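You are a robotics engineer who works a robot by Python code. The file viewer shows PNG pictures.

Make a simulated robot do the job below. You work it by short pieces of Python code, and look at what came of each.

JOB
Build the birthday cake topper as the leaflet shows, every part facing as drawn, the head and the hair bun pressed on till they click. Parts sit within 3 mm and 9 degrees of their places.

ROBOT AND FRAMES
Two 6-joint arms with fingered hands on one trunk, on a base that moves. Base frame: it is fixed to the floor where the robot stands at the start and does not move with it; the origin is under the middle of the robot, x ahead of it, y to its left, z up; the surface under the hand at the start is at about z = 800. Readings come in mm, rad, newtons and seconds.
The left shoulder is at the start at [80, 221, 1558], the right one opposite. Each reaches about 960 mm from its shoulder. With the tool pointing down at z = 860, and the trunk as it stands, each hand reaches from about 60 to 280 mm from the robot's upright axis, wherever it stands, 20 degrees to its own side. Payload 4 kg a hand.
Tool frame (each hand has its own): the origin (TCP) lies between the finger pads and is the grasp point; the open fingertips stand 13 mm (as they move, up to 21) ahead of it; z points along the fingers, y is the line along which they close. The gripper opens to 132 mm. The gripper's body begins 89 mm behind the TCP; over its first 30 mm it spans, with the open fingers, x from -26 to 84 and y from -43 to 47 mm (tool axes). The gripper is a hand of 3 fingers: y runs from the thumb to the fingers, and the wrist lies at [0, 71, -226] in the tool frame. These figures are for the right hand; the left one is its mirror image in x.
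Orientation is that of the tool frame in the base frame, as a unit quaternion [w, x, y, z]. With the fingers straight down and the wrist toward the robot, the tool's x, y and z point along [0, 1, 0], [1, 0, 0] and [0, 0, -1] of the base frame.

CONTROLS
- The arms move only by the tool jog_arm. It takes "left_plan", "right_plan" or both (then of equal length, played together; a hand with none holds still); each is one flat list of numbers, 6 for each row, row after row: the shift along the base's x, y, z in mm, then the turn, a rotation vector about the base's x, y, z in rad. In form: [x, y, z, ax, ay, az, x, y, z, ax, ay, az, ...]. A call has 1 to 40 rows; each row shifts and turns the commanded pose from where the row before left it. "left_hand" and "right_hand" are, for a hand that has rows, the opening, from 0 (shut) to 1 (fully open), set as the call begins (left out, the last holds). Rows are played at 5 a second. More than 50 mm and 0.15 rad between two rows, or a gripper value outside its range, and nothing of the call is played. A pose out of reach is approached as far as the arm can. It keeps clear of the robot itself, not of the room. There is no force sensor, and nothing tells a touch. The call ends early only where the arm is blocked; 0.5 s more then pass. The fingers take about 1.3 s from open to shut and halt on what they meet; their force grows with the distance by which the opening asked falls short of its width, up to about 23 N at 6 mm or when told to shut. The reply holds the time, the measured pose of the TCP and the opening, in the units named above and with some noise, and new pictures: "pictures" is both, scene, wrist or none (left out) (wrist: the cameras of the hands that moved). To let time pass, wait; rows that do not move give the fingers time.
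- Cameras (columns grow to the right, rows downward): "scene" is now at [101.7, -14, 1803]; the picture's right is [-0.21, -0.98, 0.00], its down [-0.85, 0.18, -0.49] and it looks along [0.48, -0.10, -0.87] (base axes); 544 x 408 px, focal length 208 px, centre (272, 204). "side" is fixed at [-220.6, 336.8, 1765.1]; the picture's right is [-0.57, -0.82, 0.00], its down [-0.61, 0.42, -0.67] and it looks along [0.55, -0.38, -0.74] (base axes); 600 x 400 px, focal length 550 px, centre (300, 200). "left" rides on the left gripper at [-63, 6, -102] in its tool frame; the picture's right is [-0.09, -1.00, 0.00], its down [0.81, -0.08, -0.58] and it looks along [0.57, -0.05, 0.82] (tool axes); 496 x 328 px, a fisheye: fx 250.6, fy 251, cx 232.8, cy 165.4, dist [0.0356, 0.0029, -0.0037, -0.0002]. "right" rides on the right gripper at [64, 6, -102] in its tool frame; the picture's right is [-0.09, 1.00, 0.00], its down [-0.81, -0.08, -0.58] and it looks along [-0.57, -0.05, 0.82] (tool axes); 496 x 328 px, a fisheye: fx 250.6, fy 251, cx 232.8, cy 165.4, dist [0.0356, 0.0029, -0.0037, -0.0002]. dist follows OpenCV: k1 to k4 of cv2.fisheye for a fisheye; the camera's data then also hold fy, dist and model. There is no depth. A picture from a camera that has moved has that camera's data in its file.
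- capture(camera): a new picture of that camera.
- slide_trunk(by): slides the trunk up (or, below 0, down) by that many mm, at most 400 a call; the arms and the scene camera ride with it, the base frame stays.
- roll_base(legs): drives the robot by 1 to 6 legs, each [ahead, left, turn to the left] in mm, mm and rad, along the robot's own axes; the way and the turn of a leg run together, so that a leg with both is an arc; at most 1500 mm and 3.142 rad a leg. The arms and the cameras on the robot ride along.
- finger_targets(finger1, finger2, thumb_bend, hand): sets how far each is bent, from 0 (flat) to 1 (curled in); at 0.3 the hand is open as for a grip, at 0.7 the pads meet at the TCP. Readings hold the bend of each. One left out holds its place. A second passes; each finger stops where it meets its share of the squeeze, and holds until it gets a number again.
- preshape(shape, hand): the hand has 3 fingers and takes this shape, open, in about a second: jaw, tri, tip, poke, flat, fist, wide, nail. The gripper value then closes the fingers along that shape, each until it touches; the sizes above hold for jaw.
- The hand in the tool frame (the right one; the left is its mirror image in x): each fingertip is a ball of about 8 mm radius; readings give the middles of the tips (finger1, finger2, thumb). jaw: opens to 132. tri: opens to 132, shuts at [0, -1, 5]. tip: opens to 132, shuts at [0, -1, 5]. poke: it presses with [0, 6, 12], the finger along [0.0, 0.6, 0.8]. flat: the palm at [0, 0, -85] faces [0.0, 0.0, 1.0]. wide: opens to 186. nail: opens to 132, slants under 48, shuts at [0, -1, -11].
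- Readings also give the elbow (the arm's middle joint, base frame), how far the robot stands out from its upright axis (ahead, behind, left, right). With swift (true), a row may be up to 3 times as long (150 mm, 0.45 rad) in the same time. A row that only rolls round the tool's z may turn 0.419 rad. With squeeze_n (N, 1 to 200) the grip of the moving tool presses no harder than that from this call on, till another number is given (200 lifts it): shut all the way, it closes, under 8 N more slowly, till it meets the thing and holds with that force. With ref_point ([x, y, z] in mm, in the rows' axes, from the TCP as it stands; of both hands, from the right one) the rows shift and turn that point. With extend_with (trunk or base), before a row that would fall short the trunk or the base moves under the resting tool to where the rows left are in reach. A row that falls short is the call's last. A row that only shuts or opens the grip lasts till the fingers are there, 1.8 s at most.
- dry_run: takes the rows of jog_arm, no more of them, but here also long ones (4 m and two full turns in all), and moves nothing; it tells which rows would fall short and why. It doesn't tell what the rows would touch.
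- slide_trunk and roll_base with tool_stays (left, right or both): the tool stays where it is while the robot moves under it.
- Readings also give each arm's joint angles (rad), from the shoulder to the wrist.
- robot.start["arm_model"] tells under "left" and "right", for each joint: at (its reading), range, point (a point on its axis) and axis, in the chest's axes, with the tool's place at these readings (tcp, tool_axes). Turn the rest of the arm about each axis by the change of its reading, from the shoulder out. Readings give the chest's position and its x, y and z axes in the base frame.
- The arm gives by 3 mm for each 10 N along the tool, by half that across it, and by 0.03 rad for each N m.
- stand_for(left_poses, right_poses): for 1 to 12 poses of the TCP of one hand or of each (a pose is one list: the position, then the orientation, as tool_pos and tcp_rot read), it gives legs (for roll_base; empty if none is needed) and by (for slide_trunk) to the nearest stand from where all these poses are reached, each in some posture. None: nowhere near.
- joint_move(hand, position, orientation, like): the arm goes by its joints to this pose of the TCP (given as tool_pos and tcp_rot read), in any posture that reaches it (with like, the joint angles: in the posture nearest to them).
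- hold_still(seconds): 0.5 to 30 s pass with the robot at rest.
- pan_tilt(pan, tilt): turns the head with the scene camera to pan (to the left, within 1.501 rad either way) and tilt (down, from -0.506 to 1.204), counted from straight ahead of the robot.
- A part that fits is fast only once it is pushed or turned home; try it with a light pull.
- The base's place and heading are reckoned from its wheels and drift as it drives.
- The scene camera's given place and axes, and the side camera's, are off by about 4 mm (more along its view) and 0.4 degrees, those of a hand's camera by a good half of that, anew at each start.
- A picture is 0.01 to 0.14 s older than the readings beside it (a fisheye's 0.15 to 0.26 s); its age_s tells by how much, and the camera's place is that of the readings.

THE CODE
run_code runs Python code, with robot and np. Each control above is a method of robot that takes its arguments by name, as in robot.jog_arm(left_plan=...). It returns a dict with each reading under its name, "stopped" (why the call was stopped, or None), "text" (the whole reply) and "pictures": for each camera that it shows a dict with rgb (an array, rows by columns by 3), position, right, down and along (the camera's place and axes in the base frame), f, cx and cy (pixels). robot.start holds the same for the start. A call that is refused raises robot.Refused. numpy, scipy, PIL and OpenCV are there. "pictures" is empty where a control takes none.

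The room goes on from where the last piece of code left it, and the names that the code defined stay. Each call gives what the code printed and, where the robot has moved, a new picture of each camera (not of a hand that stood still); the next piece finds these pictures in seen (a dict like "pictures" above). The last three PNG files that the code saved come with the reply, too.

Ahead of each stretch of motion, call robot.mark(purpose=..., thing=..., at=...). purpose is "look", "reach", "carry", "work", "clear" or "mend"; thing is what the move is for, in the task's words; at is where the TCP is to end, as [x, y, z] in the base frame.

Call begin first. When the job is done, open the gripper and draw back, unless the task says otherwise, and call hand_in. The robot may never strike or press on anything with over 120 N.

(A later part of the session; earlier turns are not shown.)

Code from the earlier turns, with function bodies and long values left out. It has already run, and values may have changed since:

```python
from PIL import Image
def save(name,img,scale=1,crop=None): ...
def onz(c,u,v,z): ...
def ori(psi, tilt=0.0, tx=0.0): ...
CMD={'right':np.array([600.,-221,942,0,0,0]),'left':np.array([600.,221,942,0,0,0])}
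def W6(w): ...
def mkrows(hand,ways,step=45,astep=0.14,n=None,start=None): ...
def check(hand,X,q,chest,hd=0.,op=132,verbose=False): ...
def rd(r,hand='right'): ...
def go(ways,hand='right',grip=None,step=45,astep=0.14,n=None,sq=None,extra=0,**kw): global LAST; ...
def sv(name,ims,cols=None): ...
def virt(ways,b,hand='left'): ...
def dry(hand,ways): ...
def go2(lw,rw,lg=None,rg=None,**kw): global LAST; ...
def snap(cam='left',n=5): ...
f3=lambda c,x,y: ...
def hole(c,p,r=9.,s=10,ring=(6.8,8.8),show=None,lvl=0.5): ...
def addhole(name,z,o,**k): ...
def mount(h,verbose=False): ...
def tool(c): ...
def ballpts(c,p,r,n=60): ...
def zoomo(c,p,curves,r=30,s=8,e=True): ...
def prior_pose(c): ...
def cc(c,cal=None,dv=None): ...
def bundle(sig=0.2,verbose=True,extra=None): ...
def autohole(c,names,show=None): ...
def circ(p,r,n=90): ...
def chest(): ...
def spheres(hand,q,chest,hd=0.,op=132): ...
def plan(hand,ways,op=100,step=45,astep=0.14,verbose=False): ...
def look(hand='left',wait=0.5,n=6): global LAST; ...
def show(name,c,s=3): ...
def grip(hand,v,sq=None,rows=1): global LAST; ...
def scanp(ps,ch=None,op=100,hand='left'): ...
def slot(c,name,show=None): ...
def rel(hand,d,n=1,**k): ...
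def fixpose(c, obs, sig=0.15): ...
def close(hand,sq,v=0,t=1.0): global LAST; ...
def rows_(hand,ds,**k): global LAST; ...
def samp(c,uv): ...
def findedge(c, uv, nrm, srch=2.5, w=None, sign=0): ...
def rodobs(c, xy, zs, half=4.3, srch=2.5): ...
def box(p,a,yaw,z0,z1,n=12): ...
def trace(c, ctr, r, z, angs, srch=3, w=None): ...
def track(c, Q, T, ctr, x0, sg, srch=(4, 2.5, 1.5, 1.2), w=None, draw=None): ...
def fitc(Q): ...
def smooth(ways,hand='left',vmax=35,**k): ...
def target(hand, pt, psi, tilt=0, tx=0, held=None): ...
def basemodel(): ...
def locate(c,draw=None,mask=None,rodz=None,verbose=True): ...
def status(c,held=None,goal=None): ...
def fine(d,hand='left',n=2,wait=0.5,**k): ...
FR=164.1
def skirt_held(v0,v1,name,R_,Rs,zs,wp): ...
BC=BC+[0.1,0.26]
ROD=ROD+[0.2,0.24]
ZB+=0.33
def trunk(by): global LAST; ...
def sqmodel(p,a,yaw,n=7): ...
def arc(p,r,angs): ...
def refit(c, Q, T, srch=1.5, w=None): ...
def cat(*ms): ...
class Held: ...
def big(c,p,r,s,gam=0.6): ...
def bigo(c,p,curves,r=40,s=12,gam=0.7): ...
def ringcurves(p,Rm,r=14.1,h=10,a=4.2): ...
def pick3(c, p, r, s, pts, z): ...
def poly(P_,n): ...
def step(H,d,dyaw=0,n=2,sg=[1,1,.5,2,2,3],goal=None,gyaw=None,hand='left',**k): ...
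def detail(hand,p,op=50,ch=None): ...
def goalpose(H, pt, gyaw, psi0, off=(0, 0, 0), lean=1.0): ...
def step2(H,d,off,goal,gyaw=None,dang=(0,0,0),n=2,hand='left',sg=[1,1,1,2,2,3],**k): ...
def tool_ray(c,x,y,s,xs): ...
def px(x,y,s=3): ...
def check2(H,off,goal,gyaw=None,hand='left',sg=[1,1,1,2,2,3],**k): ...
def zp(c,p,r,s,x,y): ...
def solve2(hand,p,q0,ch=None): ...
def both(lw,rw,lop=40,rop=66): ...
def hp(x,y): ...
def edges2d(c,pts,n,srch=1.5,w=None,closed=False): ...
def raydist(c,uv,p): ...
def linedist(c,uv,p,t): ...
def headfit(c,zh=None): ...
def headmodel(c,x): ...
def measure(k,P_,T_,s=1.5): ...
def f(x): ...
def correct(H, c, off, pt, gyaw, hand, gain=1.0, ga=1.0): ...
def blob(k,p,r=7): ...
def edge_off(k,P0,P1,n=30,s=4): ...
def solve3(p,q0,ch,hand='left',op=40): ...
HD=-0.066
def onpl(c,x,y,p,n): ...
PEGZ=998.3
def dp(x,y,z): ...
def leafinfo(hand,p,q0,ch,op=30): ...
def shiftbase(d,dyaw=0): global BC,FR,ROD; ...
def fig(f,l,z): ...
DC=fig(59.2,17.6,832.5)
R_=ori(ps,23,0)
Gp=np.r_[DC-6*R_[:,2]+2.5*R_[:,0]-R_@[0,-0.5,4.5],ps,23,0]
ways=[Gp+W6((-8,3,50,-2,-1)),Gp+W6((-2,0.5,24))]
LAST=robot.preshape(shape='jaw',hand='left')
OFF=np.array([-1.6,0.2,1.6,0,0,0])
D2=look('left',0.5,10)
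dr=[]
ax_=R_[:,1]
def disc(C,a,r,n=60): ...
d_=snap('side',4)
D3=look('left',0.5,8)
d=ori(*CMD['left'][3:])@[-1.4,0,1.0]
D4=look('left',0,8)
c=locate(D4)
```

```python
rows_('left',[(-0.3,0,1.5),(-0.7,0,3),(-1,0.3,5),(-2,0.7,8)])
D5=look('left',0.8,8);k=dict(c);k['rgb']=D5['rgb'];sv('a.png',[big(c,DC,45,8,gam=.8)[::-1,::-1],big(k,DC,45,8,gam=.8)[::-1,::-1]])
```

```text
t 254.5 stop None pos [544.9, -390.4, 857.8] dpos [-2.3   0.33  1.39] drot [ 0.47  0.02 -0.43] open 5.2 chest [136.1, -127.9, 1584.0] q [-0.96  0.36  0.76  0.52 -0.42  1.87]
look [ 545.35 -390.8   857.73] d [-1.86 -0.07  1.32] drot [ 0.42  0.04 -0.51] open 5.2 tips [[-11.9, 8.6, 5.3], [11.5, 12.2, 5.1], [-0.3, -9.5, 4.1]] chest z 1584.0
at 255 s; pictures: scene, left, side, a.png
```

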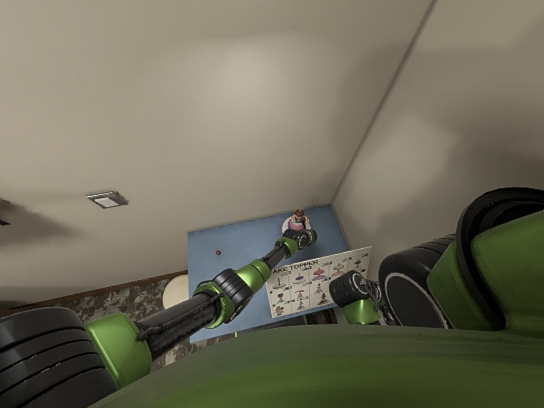

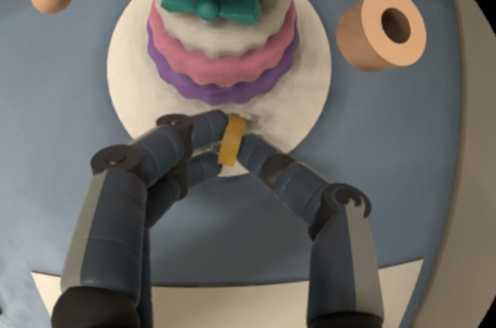

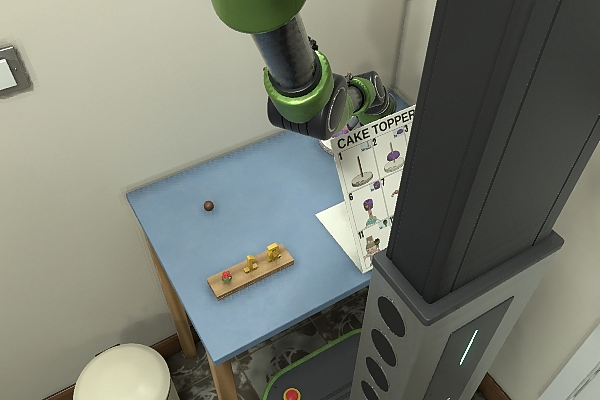

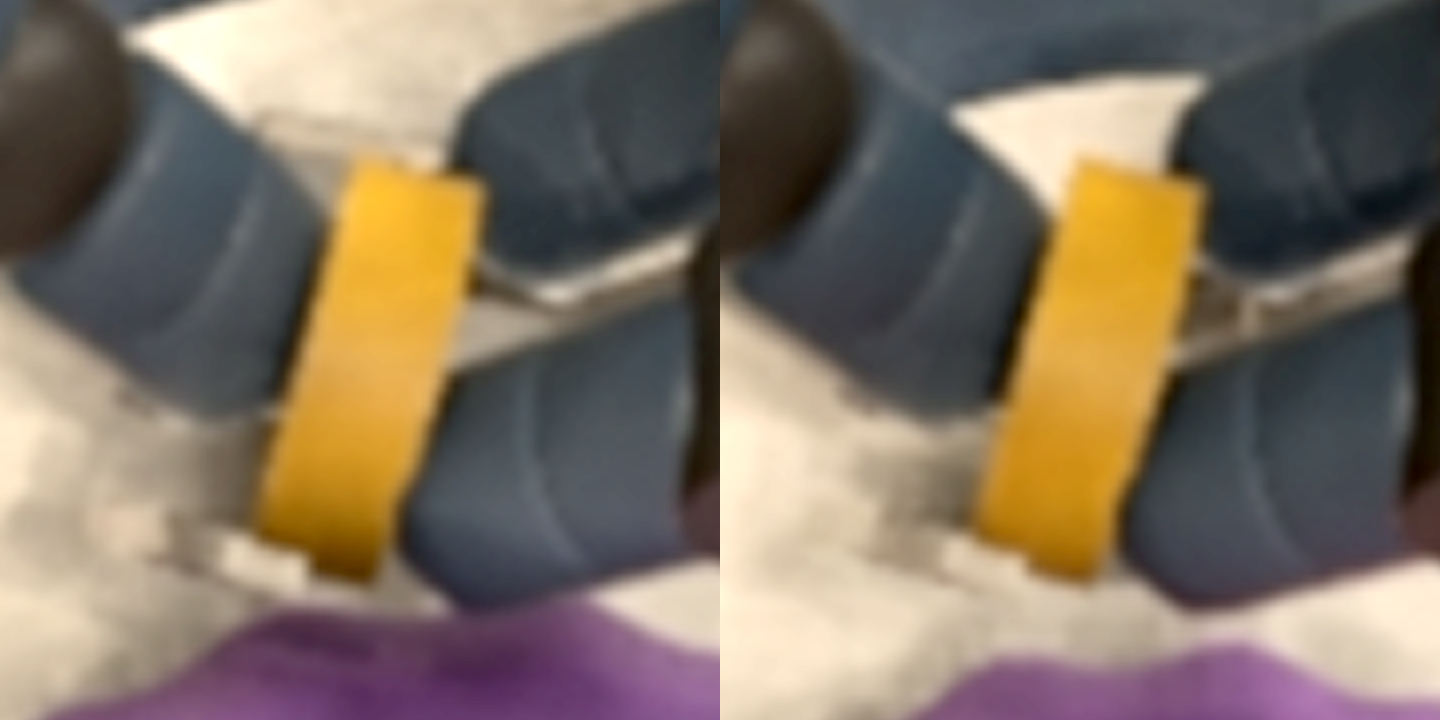

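```python
R_=ori(95,0,25);GL=np.r_[np.array([515,-50,812.7+5])-R_@[-1.5,0,10],95,0,25];print(GL)
ways=[[538,-368,878,80,21,0],[540,-300,880,82,8,2],[530,-170,868,88,0,14],GL+W6((2,-12,22,-1,0,-1)),GL-OFF]
if plan('left',ways,op=10,step=36,verbose=True):
    go(ways,'left',step=36);D6=look('left',0.5,8);show('a.png',D6,2);c=cc(D6);print('disc centre',c['tcp']+c['Rt']@[-1.5,0,10])
```

```text
[513.14 -45.92 826.76  95.     0.    25.  ]
[ 547. -391.  856.   80.   23.    0.] [-0.95  0.38  0.72  0.57 -0.4   1.82] 0.0 [128. 149.  20.]
[ 538. -367.  878.   80.   21.    0.] [-0.92  0.25  1.    0.48 -0.57  1.94] 0.0 [134. 172.  26.]
[ 539. -335.  880.   81.   14.    1.] [-0.84  0.21  1.09  0.57 -0.72  1.89] 0.1 [121. 204.  44.]
[ 540. -299.  880.   82.    8.    2.] [-0.74  0.17  1.15  0.67 -0.85  1.85] 0.1 [108. 240.  55.]
[ 539. -265.  879.   83.    5.    4.] [-0.65  0.11  1.21  0.75 -0.93  1.8 ] 0.0 [105. 275.  65.]
[ 536. -232.  876.   85.    2.    8.] [-0.55  0.05  1.26  0.85 -0.99  1.71] 0.0 [105. 311.  78.]
[ 533. -198.  872.   87.    0.   11.] [-0.44 -0.    1.29  0.94 -1.05  1.62] 0.0 [107. 348.  99.]
[ 529. -164.  867.   88.    0.   15.] [-0.33 -0.05  1.31  1.02 -1.1   1.51] 0.0 [113. 385. 113.]
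[ 525. -128.  864.   90.    0.   18.] [-0.19 -0.1   1.33  1.09 -1.18  1.4 ] 0.1 [122. 425. 124.]
[519. -91. 859.  92.   0.  21.] [-0.04 -0.14  1.32  1.14 -1.27  1.29] 0.1 [132. 464. 143.]
[515. -63. 851.  94.   0.  24.] [ 0.08 -0.14  1.27  1.16 -1.34  1.19] 0.0 [139. 496. 164.]
[515. -46. 825.  95.   0.  25.] [ 0.16 -0.1   1.13  1.19 -1.36  1.07] 0.0 [142. 514. 185.]
11 rows; clear [105. 149.  20.] err 0.1 q [ 0.16 -0.1   1.13  1.19 -1.36  1.07] | every row is in reach
t 258.5 stop None pos [512.2, -46.3, 827.1] dpos [-2.54 -0.18  1.94] drot [ 0.27 -0.11 -0.28] open 6.0 chest [136.2, -126.0, 1585.2] q [ 0.16 -0.12  1.17  1.18 -1.36  1.08]
look [513.8  -46.67 826.89] d [-0.94 -0.55  1.72] drot [ 0.23 -0.15 -0.32] open 5.9 tips [[-11.7, 8.4, 4.1], [12.0, 11.3, 5.3], [-0.3, -9.5, 4.1]] chest z 1585.2
disc centre [515.66 -50.72 817.81]
at 259 s; pictures: scene, left, side, a.png
```

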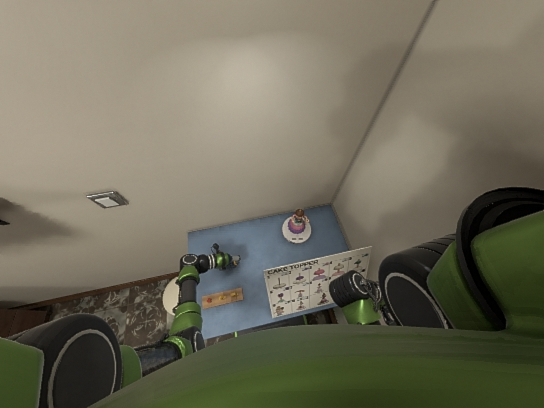

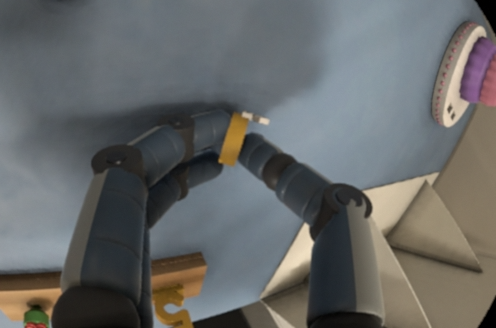

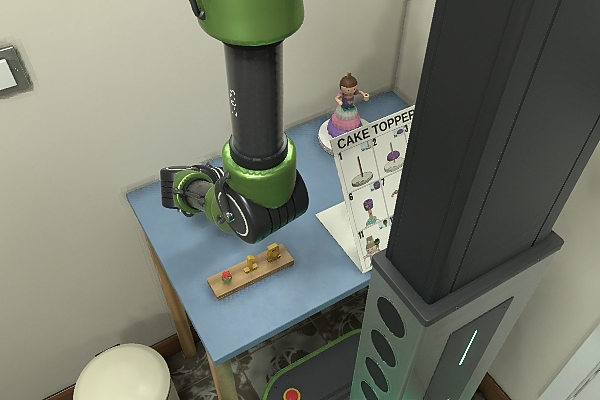

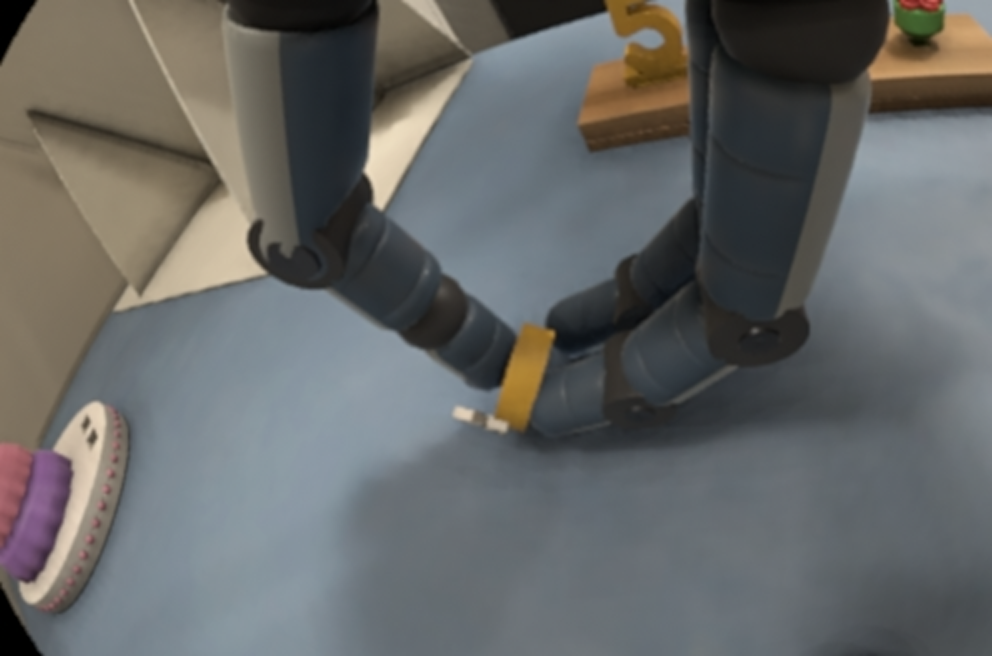

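```python
rows_('left',[(0,0,-2.5),(0,0,-2.2)])
rows_('left',[(0,0,4),(0,0,7),(0,0,7),(0,0,7),(0,0,5)],left_hand=0.45,squeeze_n=20)
D7=look('left',0.5,8);show('a.png',D7,3)
```

```text
t 259.9 stop None pos [513.2, -47.7, 820.6] dpos [-1.54 -1.58  0.14] drot [ 0.27 -0.11 -0.28] open 5.9 chest [136.1, -126.0, 1585.2] q [ 0.15 -0.11  1.13  1.19 -1.35  1.06]
t 261.4 stop None pos [512.4, -46.6, 851.3] dpos [-2.34 -0.48  0.84] drot [ 0.27 -0.11 -0.28] open 58.6 chest [135.9, -126.1, 1585.2] q [ 0.15 -0.16  1.29  1.17 -1.39  1.16]
look [512.79 -46.52 851.01] d [-1.95 -0.4   0.54] drot [ 0.31 -0.13 -0.3 ] open 58.9 tips [[-11.9, 36.4, 5.2], [12.2, 37.6, 5.4], [-0.3, -38.2, 3.2]] chest z 1585.2
at 262 s; pictures: scene, left, side, a.png
```

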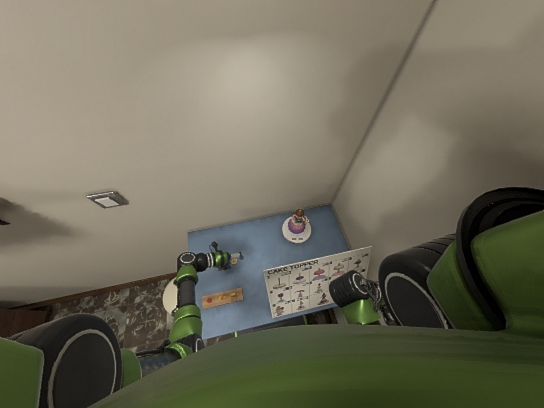

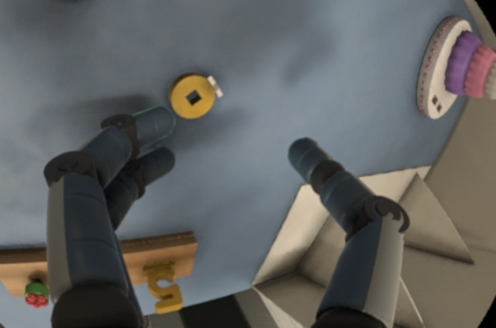

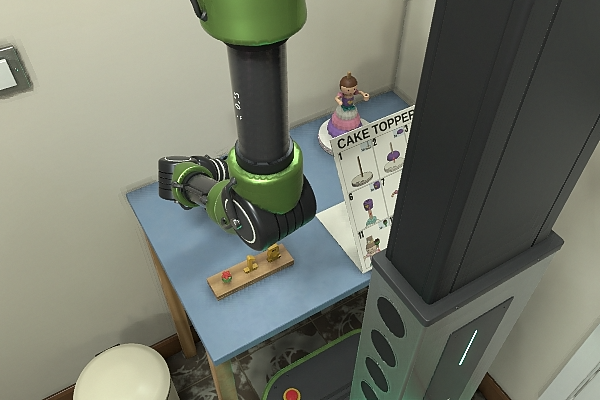

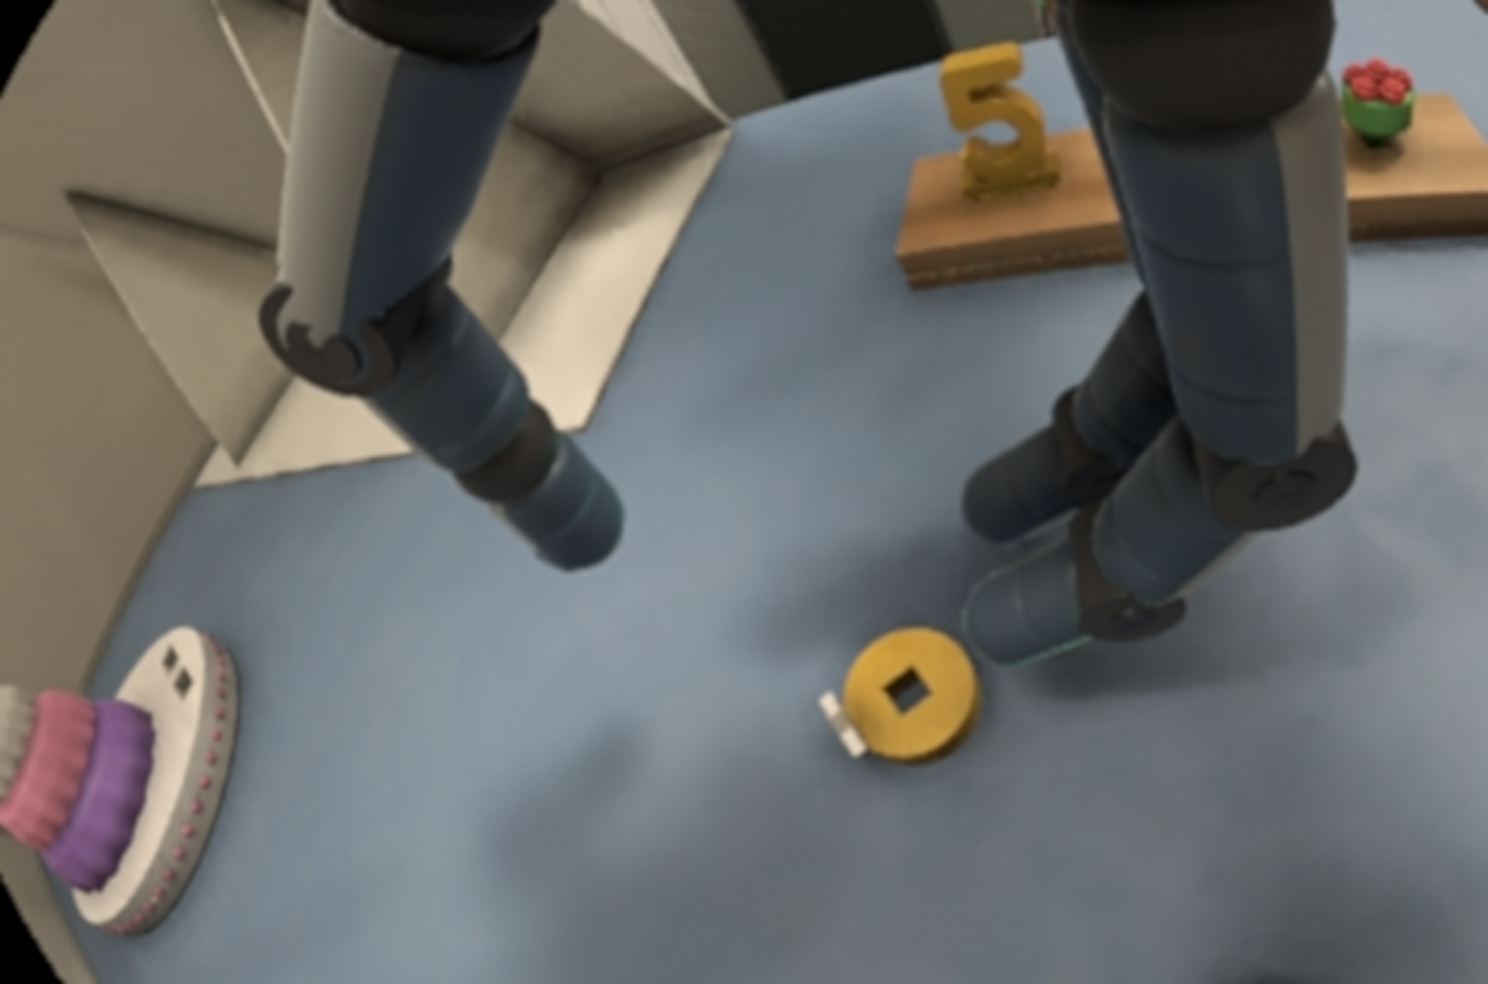

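```python
c=cc(D7);p=onz(c,*px(908,690),807.15);uv,pk_,ar,yk=hole(c,p,r=8,ring=(6,7.8));ps_=onz(c,*px(843,724),813)-pk_;sd=np.degrees(np.arctan2(ps_[1],ps_[0]));print(pk_,ar,yk,sd)
sd=yk+90*round((sd-yk)/90);ps=sd-96;print(sd,ps)
x_,y_=pk_[:2]+[1.5,0]
ways=[[x_,y_,846,55,0,5],[x_,y_,838,10,0,-10],[x_,y_,835,-25,0,-12],[x_,y_,835,-65,0,-7],[x_,y_,834,-105,0,0],[x_,y_,832,ps,0,0]]
plan('left',ways,op=60,verbose=False);check('left',mkrows('left',ways)[1][::3],np.array(LAST['left_joint angles']),chest(),HD,60,True)
```

```text
[526.01 -38.62 807.15] 53.45 38.744965608450805 -47.677442018312846
-51.255034391549195 -147.2550343915492
32 rows; clear [109. 451.  54.] err 0.1 q [-0.54 -0.14  1.37 -0.75 -1.06 -1.64] | every row is in reach
[515. -46. 850.  95.   0.  25.] [ 0.15 -0.14  1.26  1.17 -1.38  1.16] 0.1 [142. 514. 176.]
[524. -41. 848.  74.   0.  14.] [ 0.03 -0.03  1.23  0.9  -1.53  1.14] 0.2 [120. 508. 173.]
[528. -39. 846.  53.   0.   4.] [-0.1   0.02  1.21  0.67 -1.65  1.  ] 0.1 [110. 510. 164.]
[528. -39. 842.  31.   0.  -5.] [-0.22  0.02  1.24  0.44 -1.7   0.78] 0.1 [115. 494. 151.]
[528. -39. 838.   8.   0. -10.] [-0.29  0.    1.26  0.25 -1.73  0.48] 0.1 [128. 483. 140.]
[528. -39. 835. -15.   0. -12.] [-0.33 -0.01  1.27  0.06 -1.75  0.12] 0.1 [135. 489. 130.]
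[528. -39. 835. -39.   0. -11.] [-0.36  0.    1.26 -0.12 -1.75 -0.24] 0.1 [136. 505. 122.]
[528. -39. 835. -62.   0.  -7.] [-0.41  0.03  1.22 -0.31 -1.72 -0.58] 0.1 [136. 486. 109.]
[528. -39. 835. -85.   0.  -3.] [-0.48  0.03  1.2  -0.51 -1.65 -0.87] 0.1 [149. 462.  86.]
[ 528.  -39.  834. -108.    0.    0.] [-0.54 -0.02  1.24 -0.66 -1.49 -1.13] 0.2 [168. 452.  63.]
[ 528.  -39.  833. -132.    0.    0.] [-0.55 -0.09  1.32 -0.74 -1.24 -1.42] 0.3 [158. 465.  55.]
at 262 s; pictures: scene, side
```

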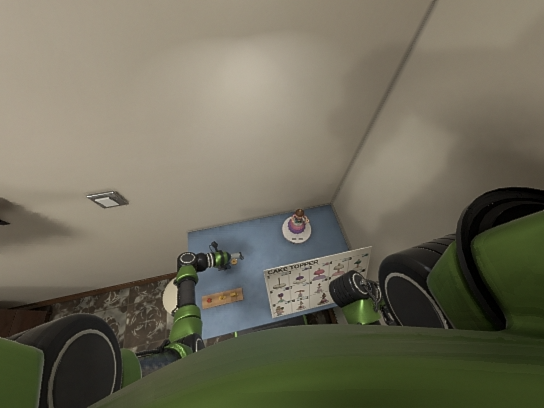

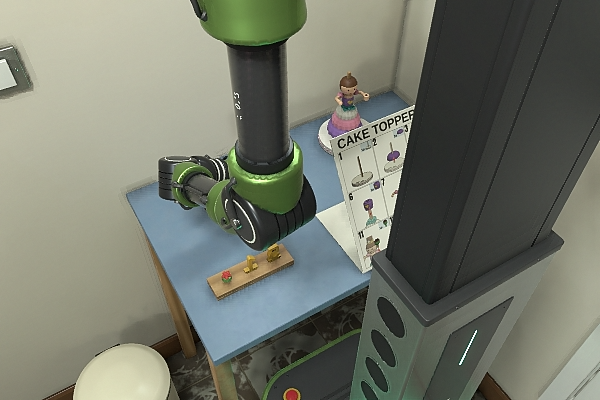

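```python
r1,X=mkrows('left',[[x_,y_,838,72,0,0]],n=4)
def rollrows(deg,m=0.36):
    n=int(np.ceil(abs(np.radians(deg))/m));return np.tile([0,0,0,0,0,np.radians(deg)/n],(n,1))
rows=np.vstack([r1,rollrows(ps-72)]);t=robot.dry_run(left_plan=rows.ravel().tolist())['text'].split('\n')[0];print(len(rows),t)
if t.startswith('every'):
    LAST=robot.jog_arm(left_plan=rows.ravel().tolist());CMD['left']=np.array([x_,y_,838,ps,0,0]);rd(LAST,'left')
    LAST=robot.preshape(shape='nail',hand='left')
    E0=look('left',0,8);c=cc(E0);print(hole(c,pk_,r=8,ring=(6,7.8)));show('a.png',E0,2)
```

```text
15 every row is in reach
t 265.5 stop None pos [526.1, -38.2, 840.7] dpos [-1.41  0.42  2.7 ] drot [ 0.05  0.1  -0.49] open 59.0 chest [135.7, -126.1, 1585.3] q [-0.54 -0.17  1.43 -0.74 -1.08 -1.66]
look [526.46 -37.62 839.14] d [-1.05  1.    1.14] drot [-0.17 -0.05 -0.33] open 130.7 tips [[-11.1, 73.2, 5.6], [11.2, 71.5, 5.6], [0.3, -72.5, 5.5]] chest z 1585.2
(array([231.15, 124.07]), array([525.55, -37.71, 807.15]), np.float64(54.67999999999999), np.float64(38.508915190826535))
at 266 s; pictures: scene, left, side, a.png
```

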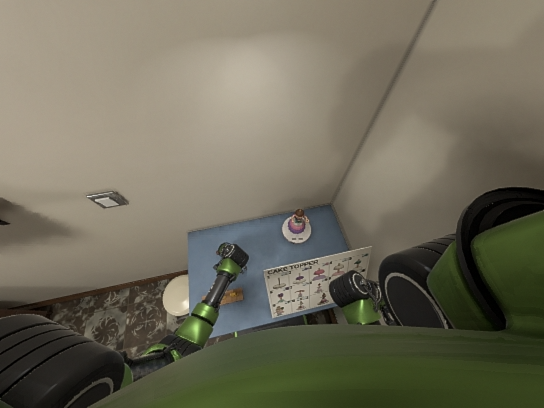

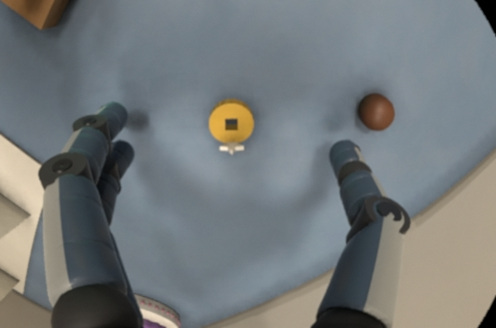

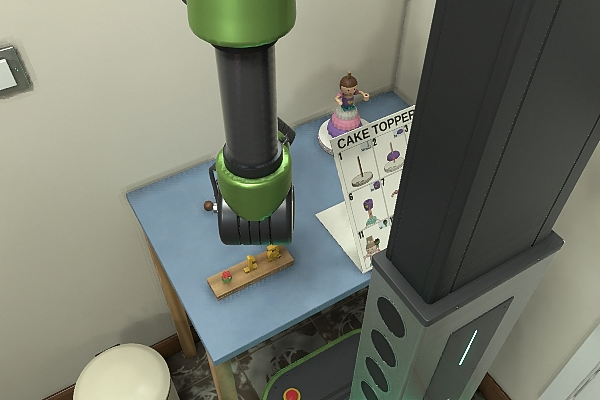

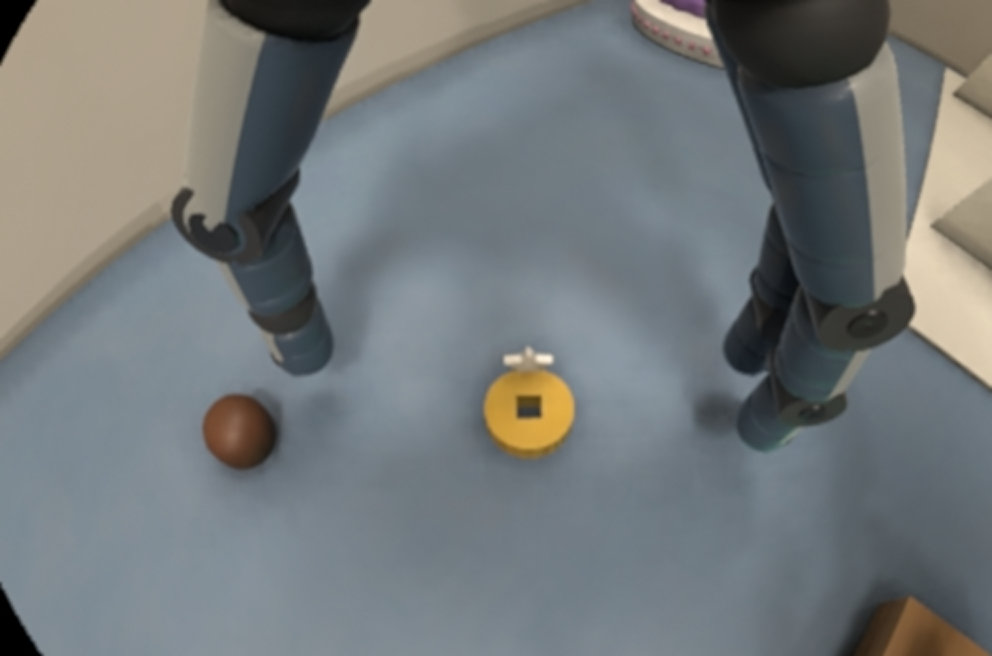

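```python
yv=np.array([np.cos(np.radians(ps)),np.sin(np.radians(ps))]);t_=np.array([525.6,-37.8])-0.3*yv-[-1.1,0.8]
go([[*t_,832,ps,0,0]],'left',grip=0.30,n=4,sq=20)
rows_('left',[(0,0,-12),(0,0,-11),(0,0,-6),(0,0,-2)])
E1=look('left',0.5,10);c=cc(E1);uv,pk_,ar,yk=hole(c,pk_,r=8,ring=(6,7.8));print(pk_,ar,yk,c['Rt'].T@(pk_-c['tcp']))
x=fitc(trace(c,pk_,13.5,807.15,np.arange(sd+35,sd+326,7),srch=2)[0]);print(x);D=np.linalg.norm(pk_-c['position']);print('true tcp z',c['tcp'][2]+(13.5/x[0][2]-1)*(c['position'][2]-807.15));show('a.png',E1,2)
```

```text
t 267.9 stop None pos [526.1, -38.1, 832.9] dpos [-0.85  0.34  0.9 ] drot [-0.16 -0.05 -0.39] open 46.3 chest [136.0, -126.3, 1585.2] q [-0.54 -0.16  1.4  -0.74 -1.06 -1.65]
t 269.1 stop None pos [525.9, -38.8, 802.9] dpos [-1.05 -0.36  1.9 ] drot [-0.16 -0.05 -0.39] open 39.2 chest [136.1, -126.4, 1585.3] q [-0.54 -0.12  1.25 -0.78 -0.99 -1.57]
look [526.25 -39.2  802.41] d [-0.71 -0.76  1.41] drot [-0.14  0.01 -0.36] open 39.2 tips [[-11.7, 27.9, -11.1], [12.5, 27.7, -10.9], [0.1, -28.2, -12.7]] chest z 1585.2
[524.88 -38.39 807.15] 55.470000000000006 38.52620977829096 [-1.4   0.73 -4.75]
(array([524.8 , -38.59,  13.44]), np.float64(0.03597763885961314))
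true tcp z 802.8555989158051
at 270 s; pictures: scene, left, side, a.png
```

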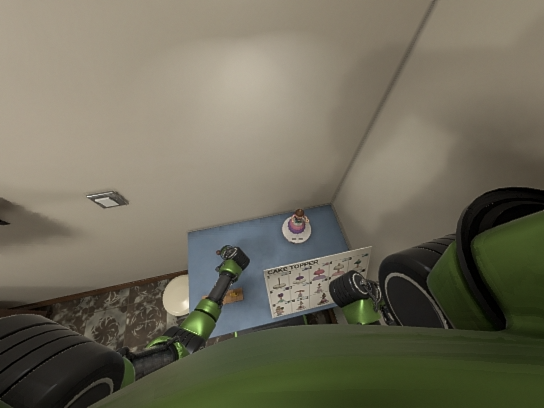

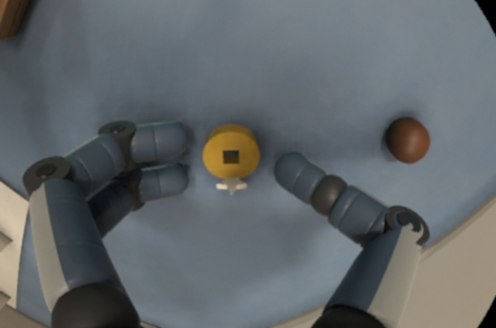

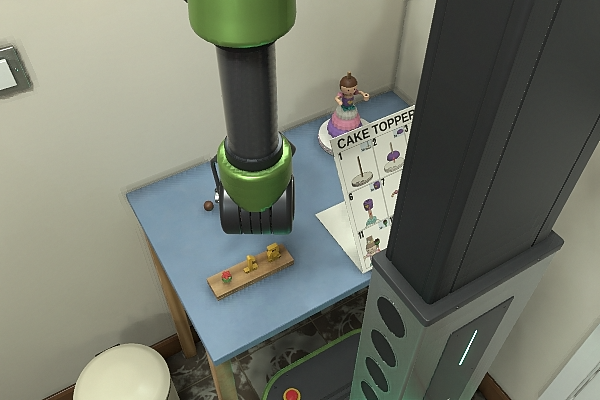

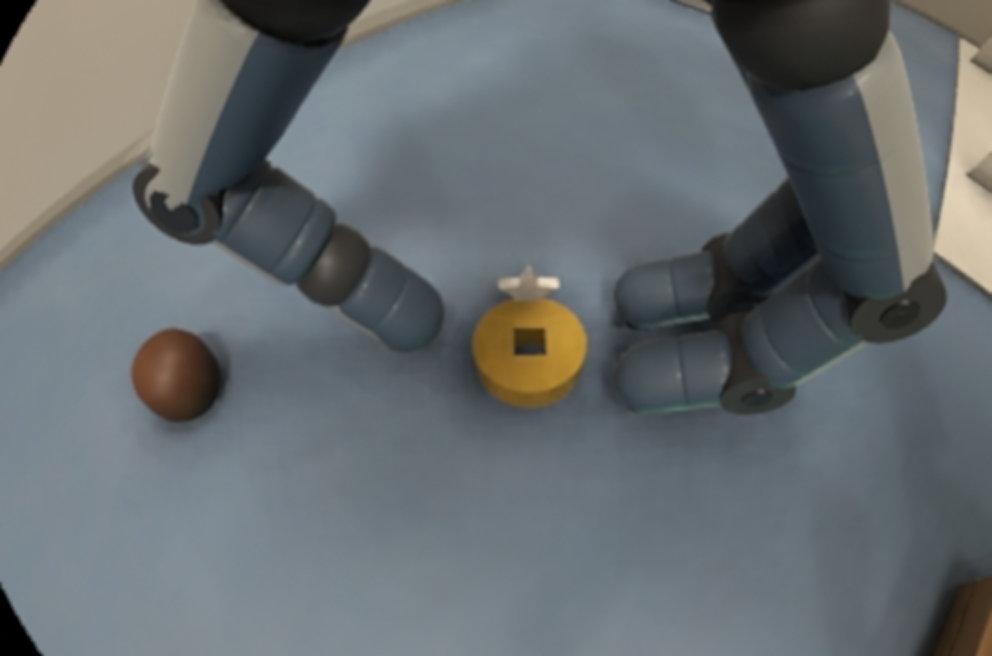

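```python
rel('left',(-0.4,0.6,-1.0,-4.5),n=1)
close('left',9,t=0.6)
E2=look('left',0,10);c=cc(E2);uv,pk_,ar,yk=hole(c,pk_,r=8,ring=(5.2,6.2));print(pk_,ar,yk,c['Rt'].T@(pk_-c['tcp']));sv('a.png',[big(c,pk_,55,8,gam=.8)[::-1,::-1]])
```

```text
t 270.4 stop None pos [524.3, -38.3, 801.4] dpos [-2.25 -0.46  1.4 ] drot [ 0.    0.   -0.35] open 39.2 chest [135.9, -126.2, 1585.2] q [-0.53 -0.13  1.26 -0.79 -0.93 -1.63]
t 272.3 stop None pos [525.9, -38.4, 802.3] dpos [-0.65 -0.56  2.3 ] drot [-0.06 -0.1  -0.35] open 17.7 chest [135.8, -126.4, 1585.3] q [-0.53 -0.13  1.26 -0.79 -0.93 -1.63]
[[-12.0, 17.4, -10.8], [12.4, 17.2, -10.8], [-0.2, -14.5, -13.3]] [0.7, 0.7, 0.51]
   272.9 17.7 [[-12.0, 17.4, -10.8], [12.4, 17.2, -10.8], [-0.2, -14.5, -13.3]] [525.9, -38.3, 802.3]
look [526.28 -38.76 802.26] d [-0.27 -0.93  2.26] drot [-0.11 -0.04 -0.32] open 17.7 tips [[-12.0, 17.4, -10.8], [12.4, 17.2, -10.8], [-0.2, -14.5, -13.3]] chest z 1585.3
[525.98 -39.35 807.15] 59.370000000000005 40.54323970563279 [ 0.39  0.54 -4.89]
at 273 s; pictures: scene, left, side, a.png
```

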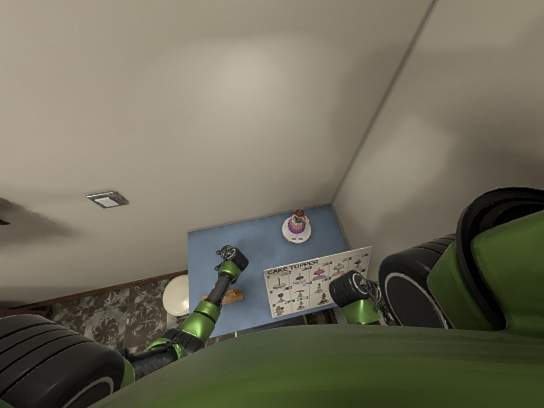

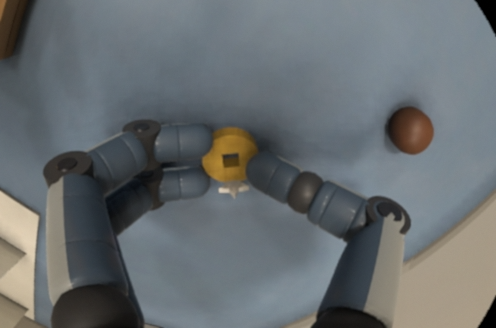

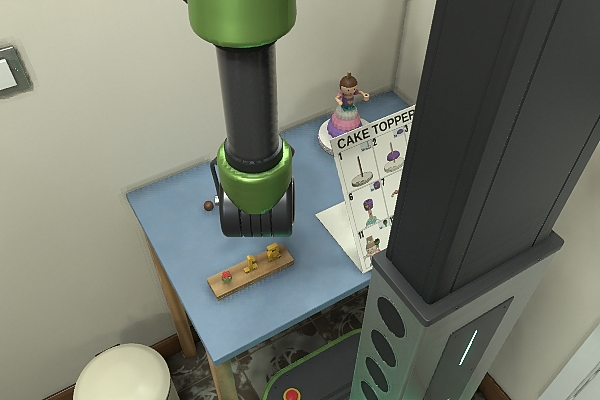

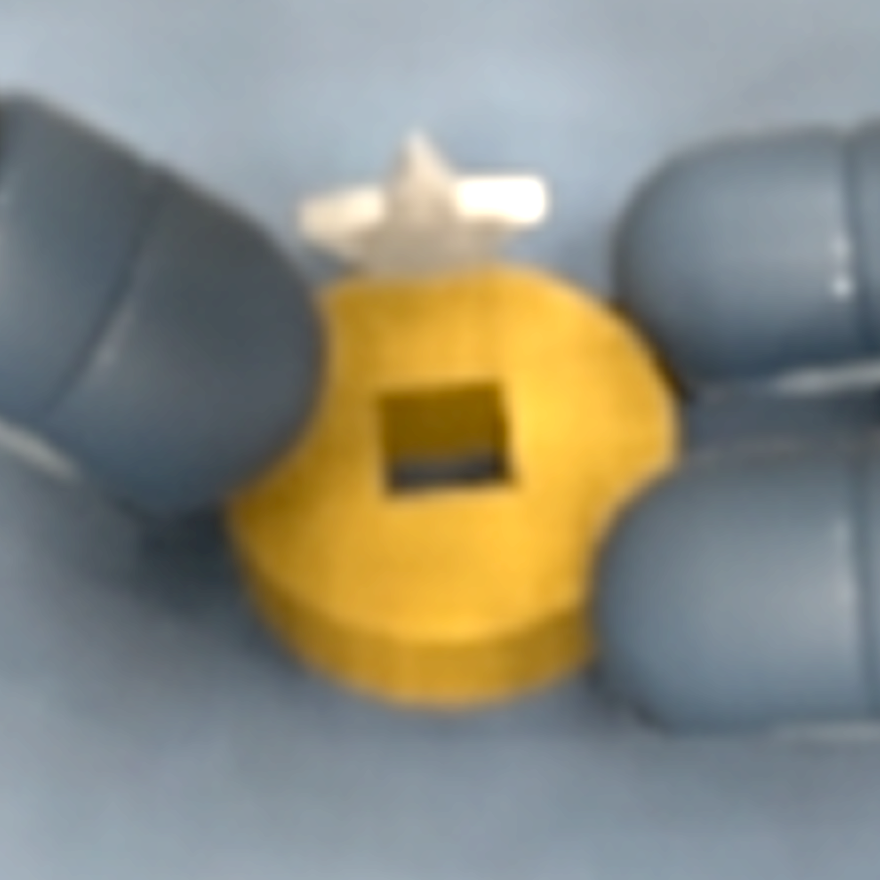

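```python
import inspect
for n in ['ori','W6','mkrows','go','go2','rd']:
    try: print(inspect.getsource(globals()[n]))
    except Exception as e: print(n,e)
print(CMD, pk_, yk, PEGZ, ROD, BC, FR, ZB)
print({k:v for k,v in LAST.items() if k.startswith('left') })
show('a.png',E2,3)
c=cc(E2)
Image.fromarray(big(c,pk_,60,8)[::-1,::-1]).save('b.png')
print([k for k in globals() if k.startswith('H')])
```

```text
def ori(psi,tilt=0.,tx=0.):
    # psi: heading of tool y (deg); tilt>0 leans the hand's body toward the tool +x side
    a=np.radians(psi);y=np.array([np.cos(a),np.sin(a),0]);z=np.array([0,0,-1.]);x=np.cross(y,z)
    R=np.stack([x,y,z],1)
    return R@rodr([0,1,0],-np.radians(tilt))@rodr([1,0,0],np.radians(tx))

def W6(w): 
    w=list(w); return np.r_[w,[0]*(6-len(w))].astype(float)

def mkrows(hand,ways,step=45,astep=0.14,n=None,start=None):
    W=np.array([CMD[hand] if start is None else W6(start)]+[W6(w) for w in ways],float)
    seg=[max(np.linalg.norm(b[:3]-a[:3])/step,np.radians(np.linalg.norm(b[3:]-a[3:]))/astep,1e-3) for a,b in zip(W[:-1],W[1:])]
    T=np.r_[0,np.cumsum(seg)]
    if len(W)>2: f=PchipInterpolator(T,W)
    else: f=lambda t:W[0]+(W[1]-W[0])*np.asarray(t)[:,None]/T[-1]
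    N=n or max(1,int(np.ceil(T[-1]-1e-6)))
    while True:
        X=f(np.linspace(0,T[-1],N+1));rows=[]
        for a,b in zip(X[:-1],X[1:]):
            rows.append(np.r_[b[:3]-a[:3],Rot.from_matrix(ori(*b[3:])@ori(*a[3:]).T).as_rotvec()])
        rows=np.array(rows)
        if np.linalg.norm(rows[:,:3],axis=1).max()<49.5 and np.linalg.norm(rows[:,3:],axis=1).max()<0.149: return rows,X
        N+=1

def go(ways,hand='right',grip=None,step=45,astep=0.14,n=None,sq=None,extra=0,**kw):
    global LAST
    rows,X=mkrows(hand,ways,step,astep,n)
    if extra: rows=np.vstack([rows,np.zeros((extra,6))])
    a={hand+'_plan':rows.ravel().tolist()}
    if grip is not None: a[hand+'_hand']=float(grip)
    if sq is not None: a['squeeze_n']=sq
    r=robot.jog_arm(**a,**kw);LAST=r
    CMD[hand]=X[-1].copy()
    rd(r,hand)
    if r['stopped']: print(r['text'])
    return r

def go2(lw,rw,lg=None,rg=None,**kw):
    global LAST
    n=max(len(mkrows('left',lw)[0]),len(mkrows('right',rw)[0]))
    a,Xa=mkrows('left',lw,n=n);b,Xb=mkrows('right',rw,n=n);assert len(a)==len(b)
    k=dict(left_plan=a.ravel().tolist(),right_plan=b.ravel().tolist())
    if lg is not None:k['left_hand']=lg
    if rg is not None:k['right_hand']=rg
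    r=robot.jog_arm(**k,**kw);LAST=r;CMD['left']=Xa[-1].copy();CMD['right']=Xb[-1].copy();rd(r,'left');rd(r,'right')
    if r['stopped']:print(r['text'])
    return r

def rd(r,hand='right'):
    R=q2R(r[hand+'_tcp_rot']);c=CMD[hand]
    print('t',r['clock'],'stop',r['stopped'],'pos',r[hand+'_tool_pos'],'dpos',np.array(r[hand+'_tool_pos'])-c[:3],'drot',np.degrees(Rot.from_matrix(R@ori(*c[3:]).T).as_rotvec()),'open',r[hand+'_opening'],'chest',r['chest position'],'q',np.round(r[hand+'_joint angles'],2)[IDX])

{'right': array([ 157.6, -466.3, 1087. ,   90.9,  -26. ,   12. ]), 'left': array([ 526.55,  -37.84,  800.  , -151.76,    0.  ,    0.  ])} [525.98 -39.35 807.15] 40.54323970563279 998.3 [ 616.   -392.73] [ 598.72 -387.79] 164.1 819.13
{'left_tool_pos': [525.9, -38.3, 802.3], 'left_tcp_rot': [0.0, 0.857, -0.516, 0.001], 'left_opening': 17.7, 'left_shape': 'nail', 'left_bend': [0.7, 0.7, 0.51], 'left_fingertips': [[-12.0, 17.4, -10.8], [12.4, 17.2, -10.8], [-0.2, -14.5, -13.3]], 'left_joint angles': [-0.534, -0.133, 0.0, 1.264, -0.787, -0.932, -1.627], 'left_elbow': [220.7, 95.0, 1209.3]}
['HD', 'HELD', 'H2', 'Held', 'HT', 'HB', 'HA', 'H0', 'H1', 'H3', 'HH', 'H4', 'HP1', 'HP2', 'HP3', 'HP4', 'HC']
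at 273 s; pictures: a.png, b.png
```

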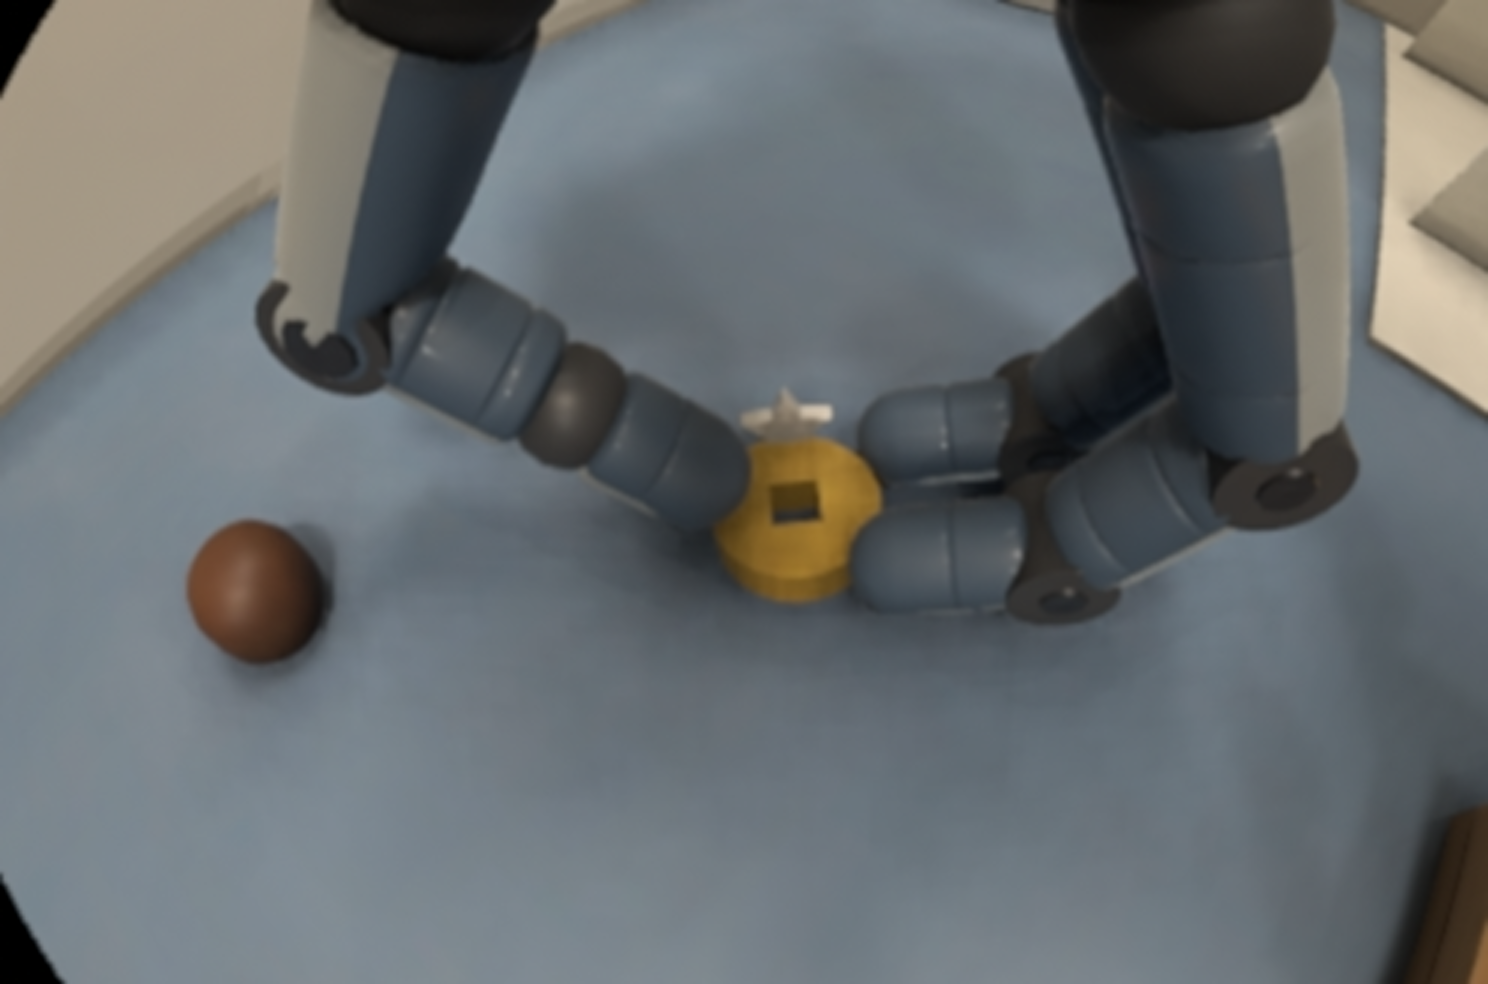

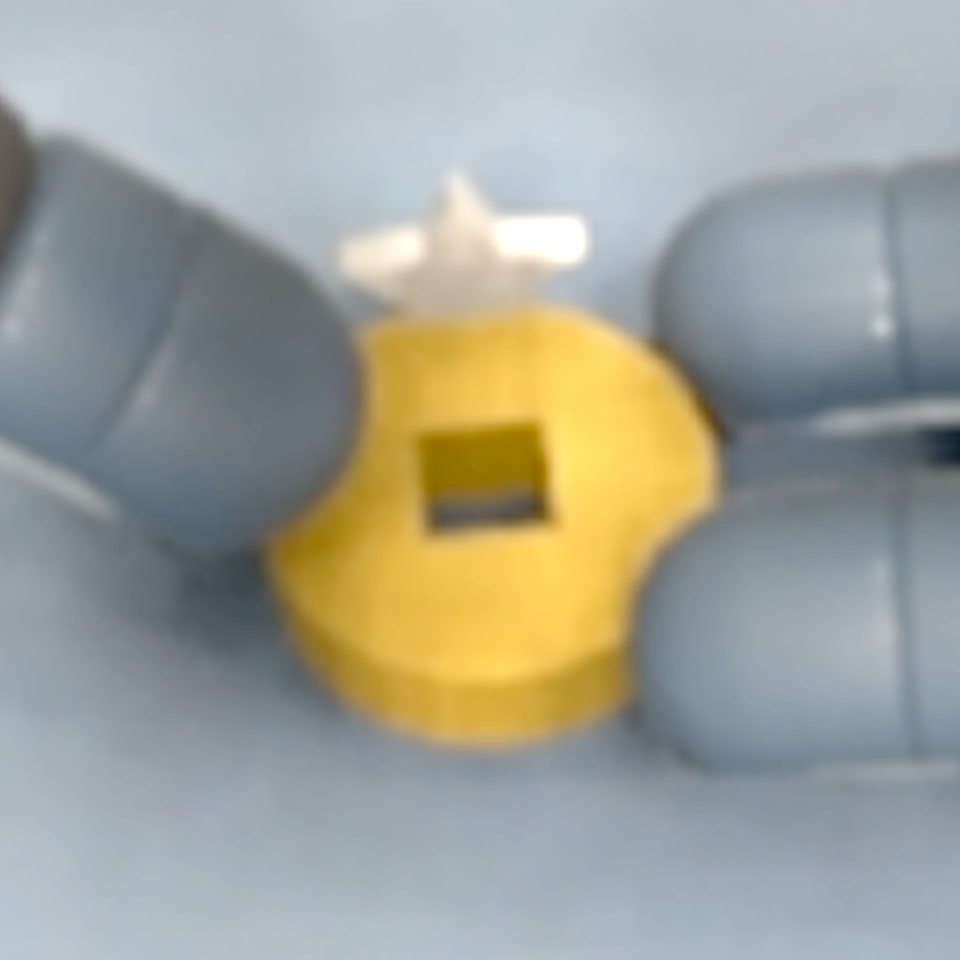

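```python
c=cc(E2)
sd_=yk-90
m1=sqmodel(pk_,3.72,yk)
m2=arc(pk_,13.5,sd_+180+np.arange(-60,36,4))
m3=arc(pk_-[0,0,8],13.2,sd_+180+np.arange(-48,28,4))
m4=arc(pk_,13.5,sd_+np.arange(-85,-35,5))
im=bigo(c,pk_,[(m1[0],(255,0,0)),(m2[0],(255,0,0)),(m3[0],(0,0,255)),(m4[0],(0,255,0))],r=45,s=10)
Image.fromarray(im).save('b.png')
```

```text
at 273 s; pictures: b.png
```

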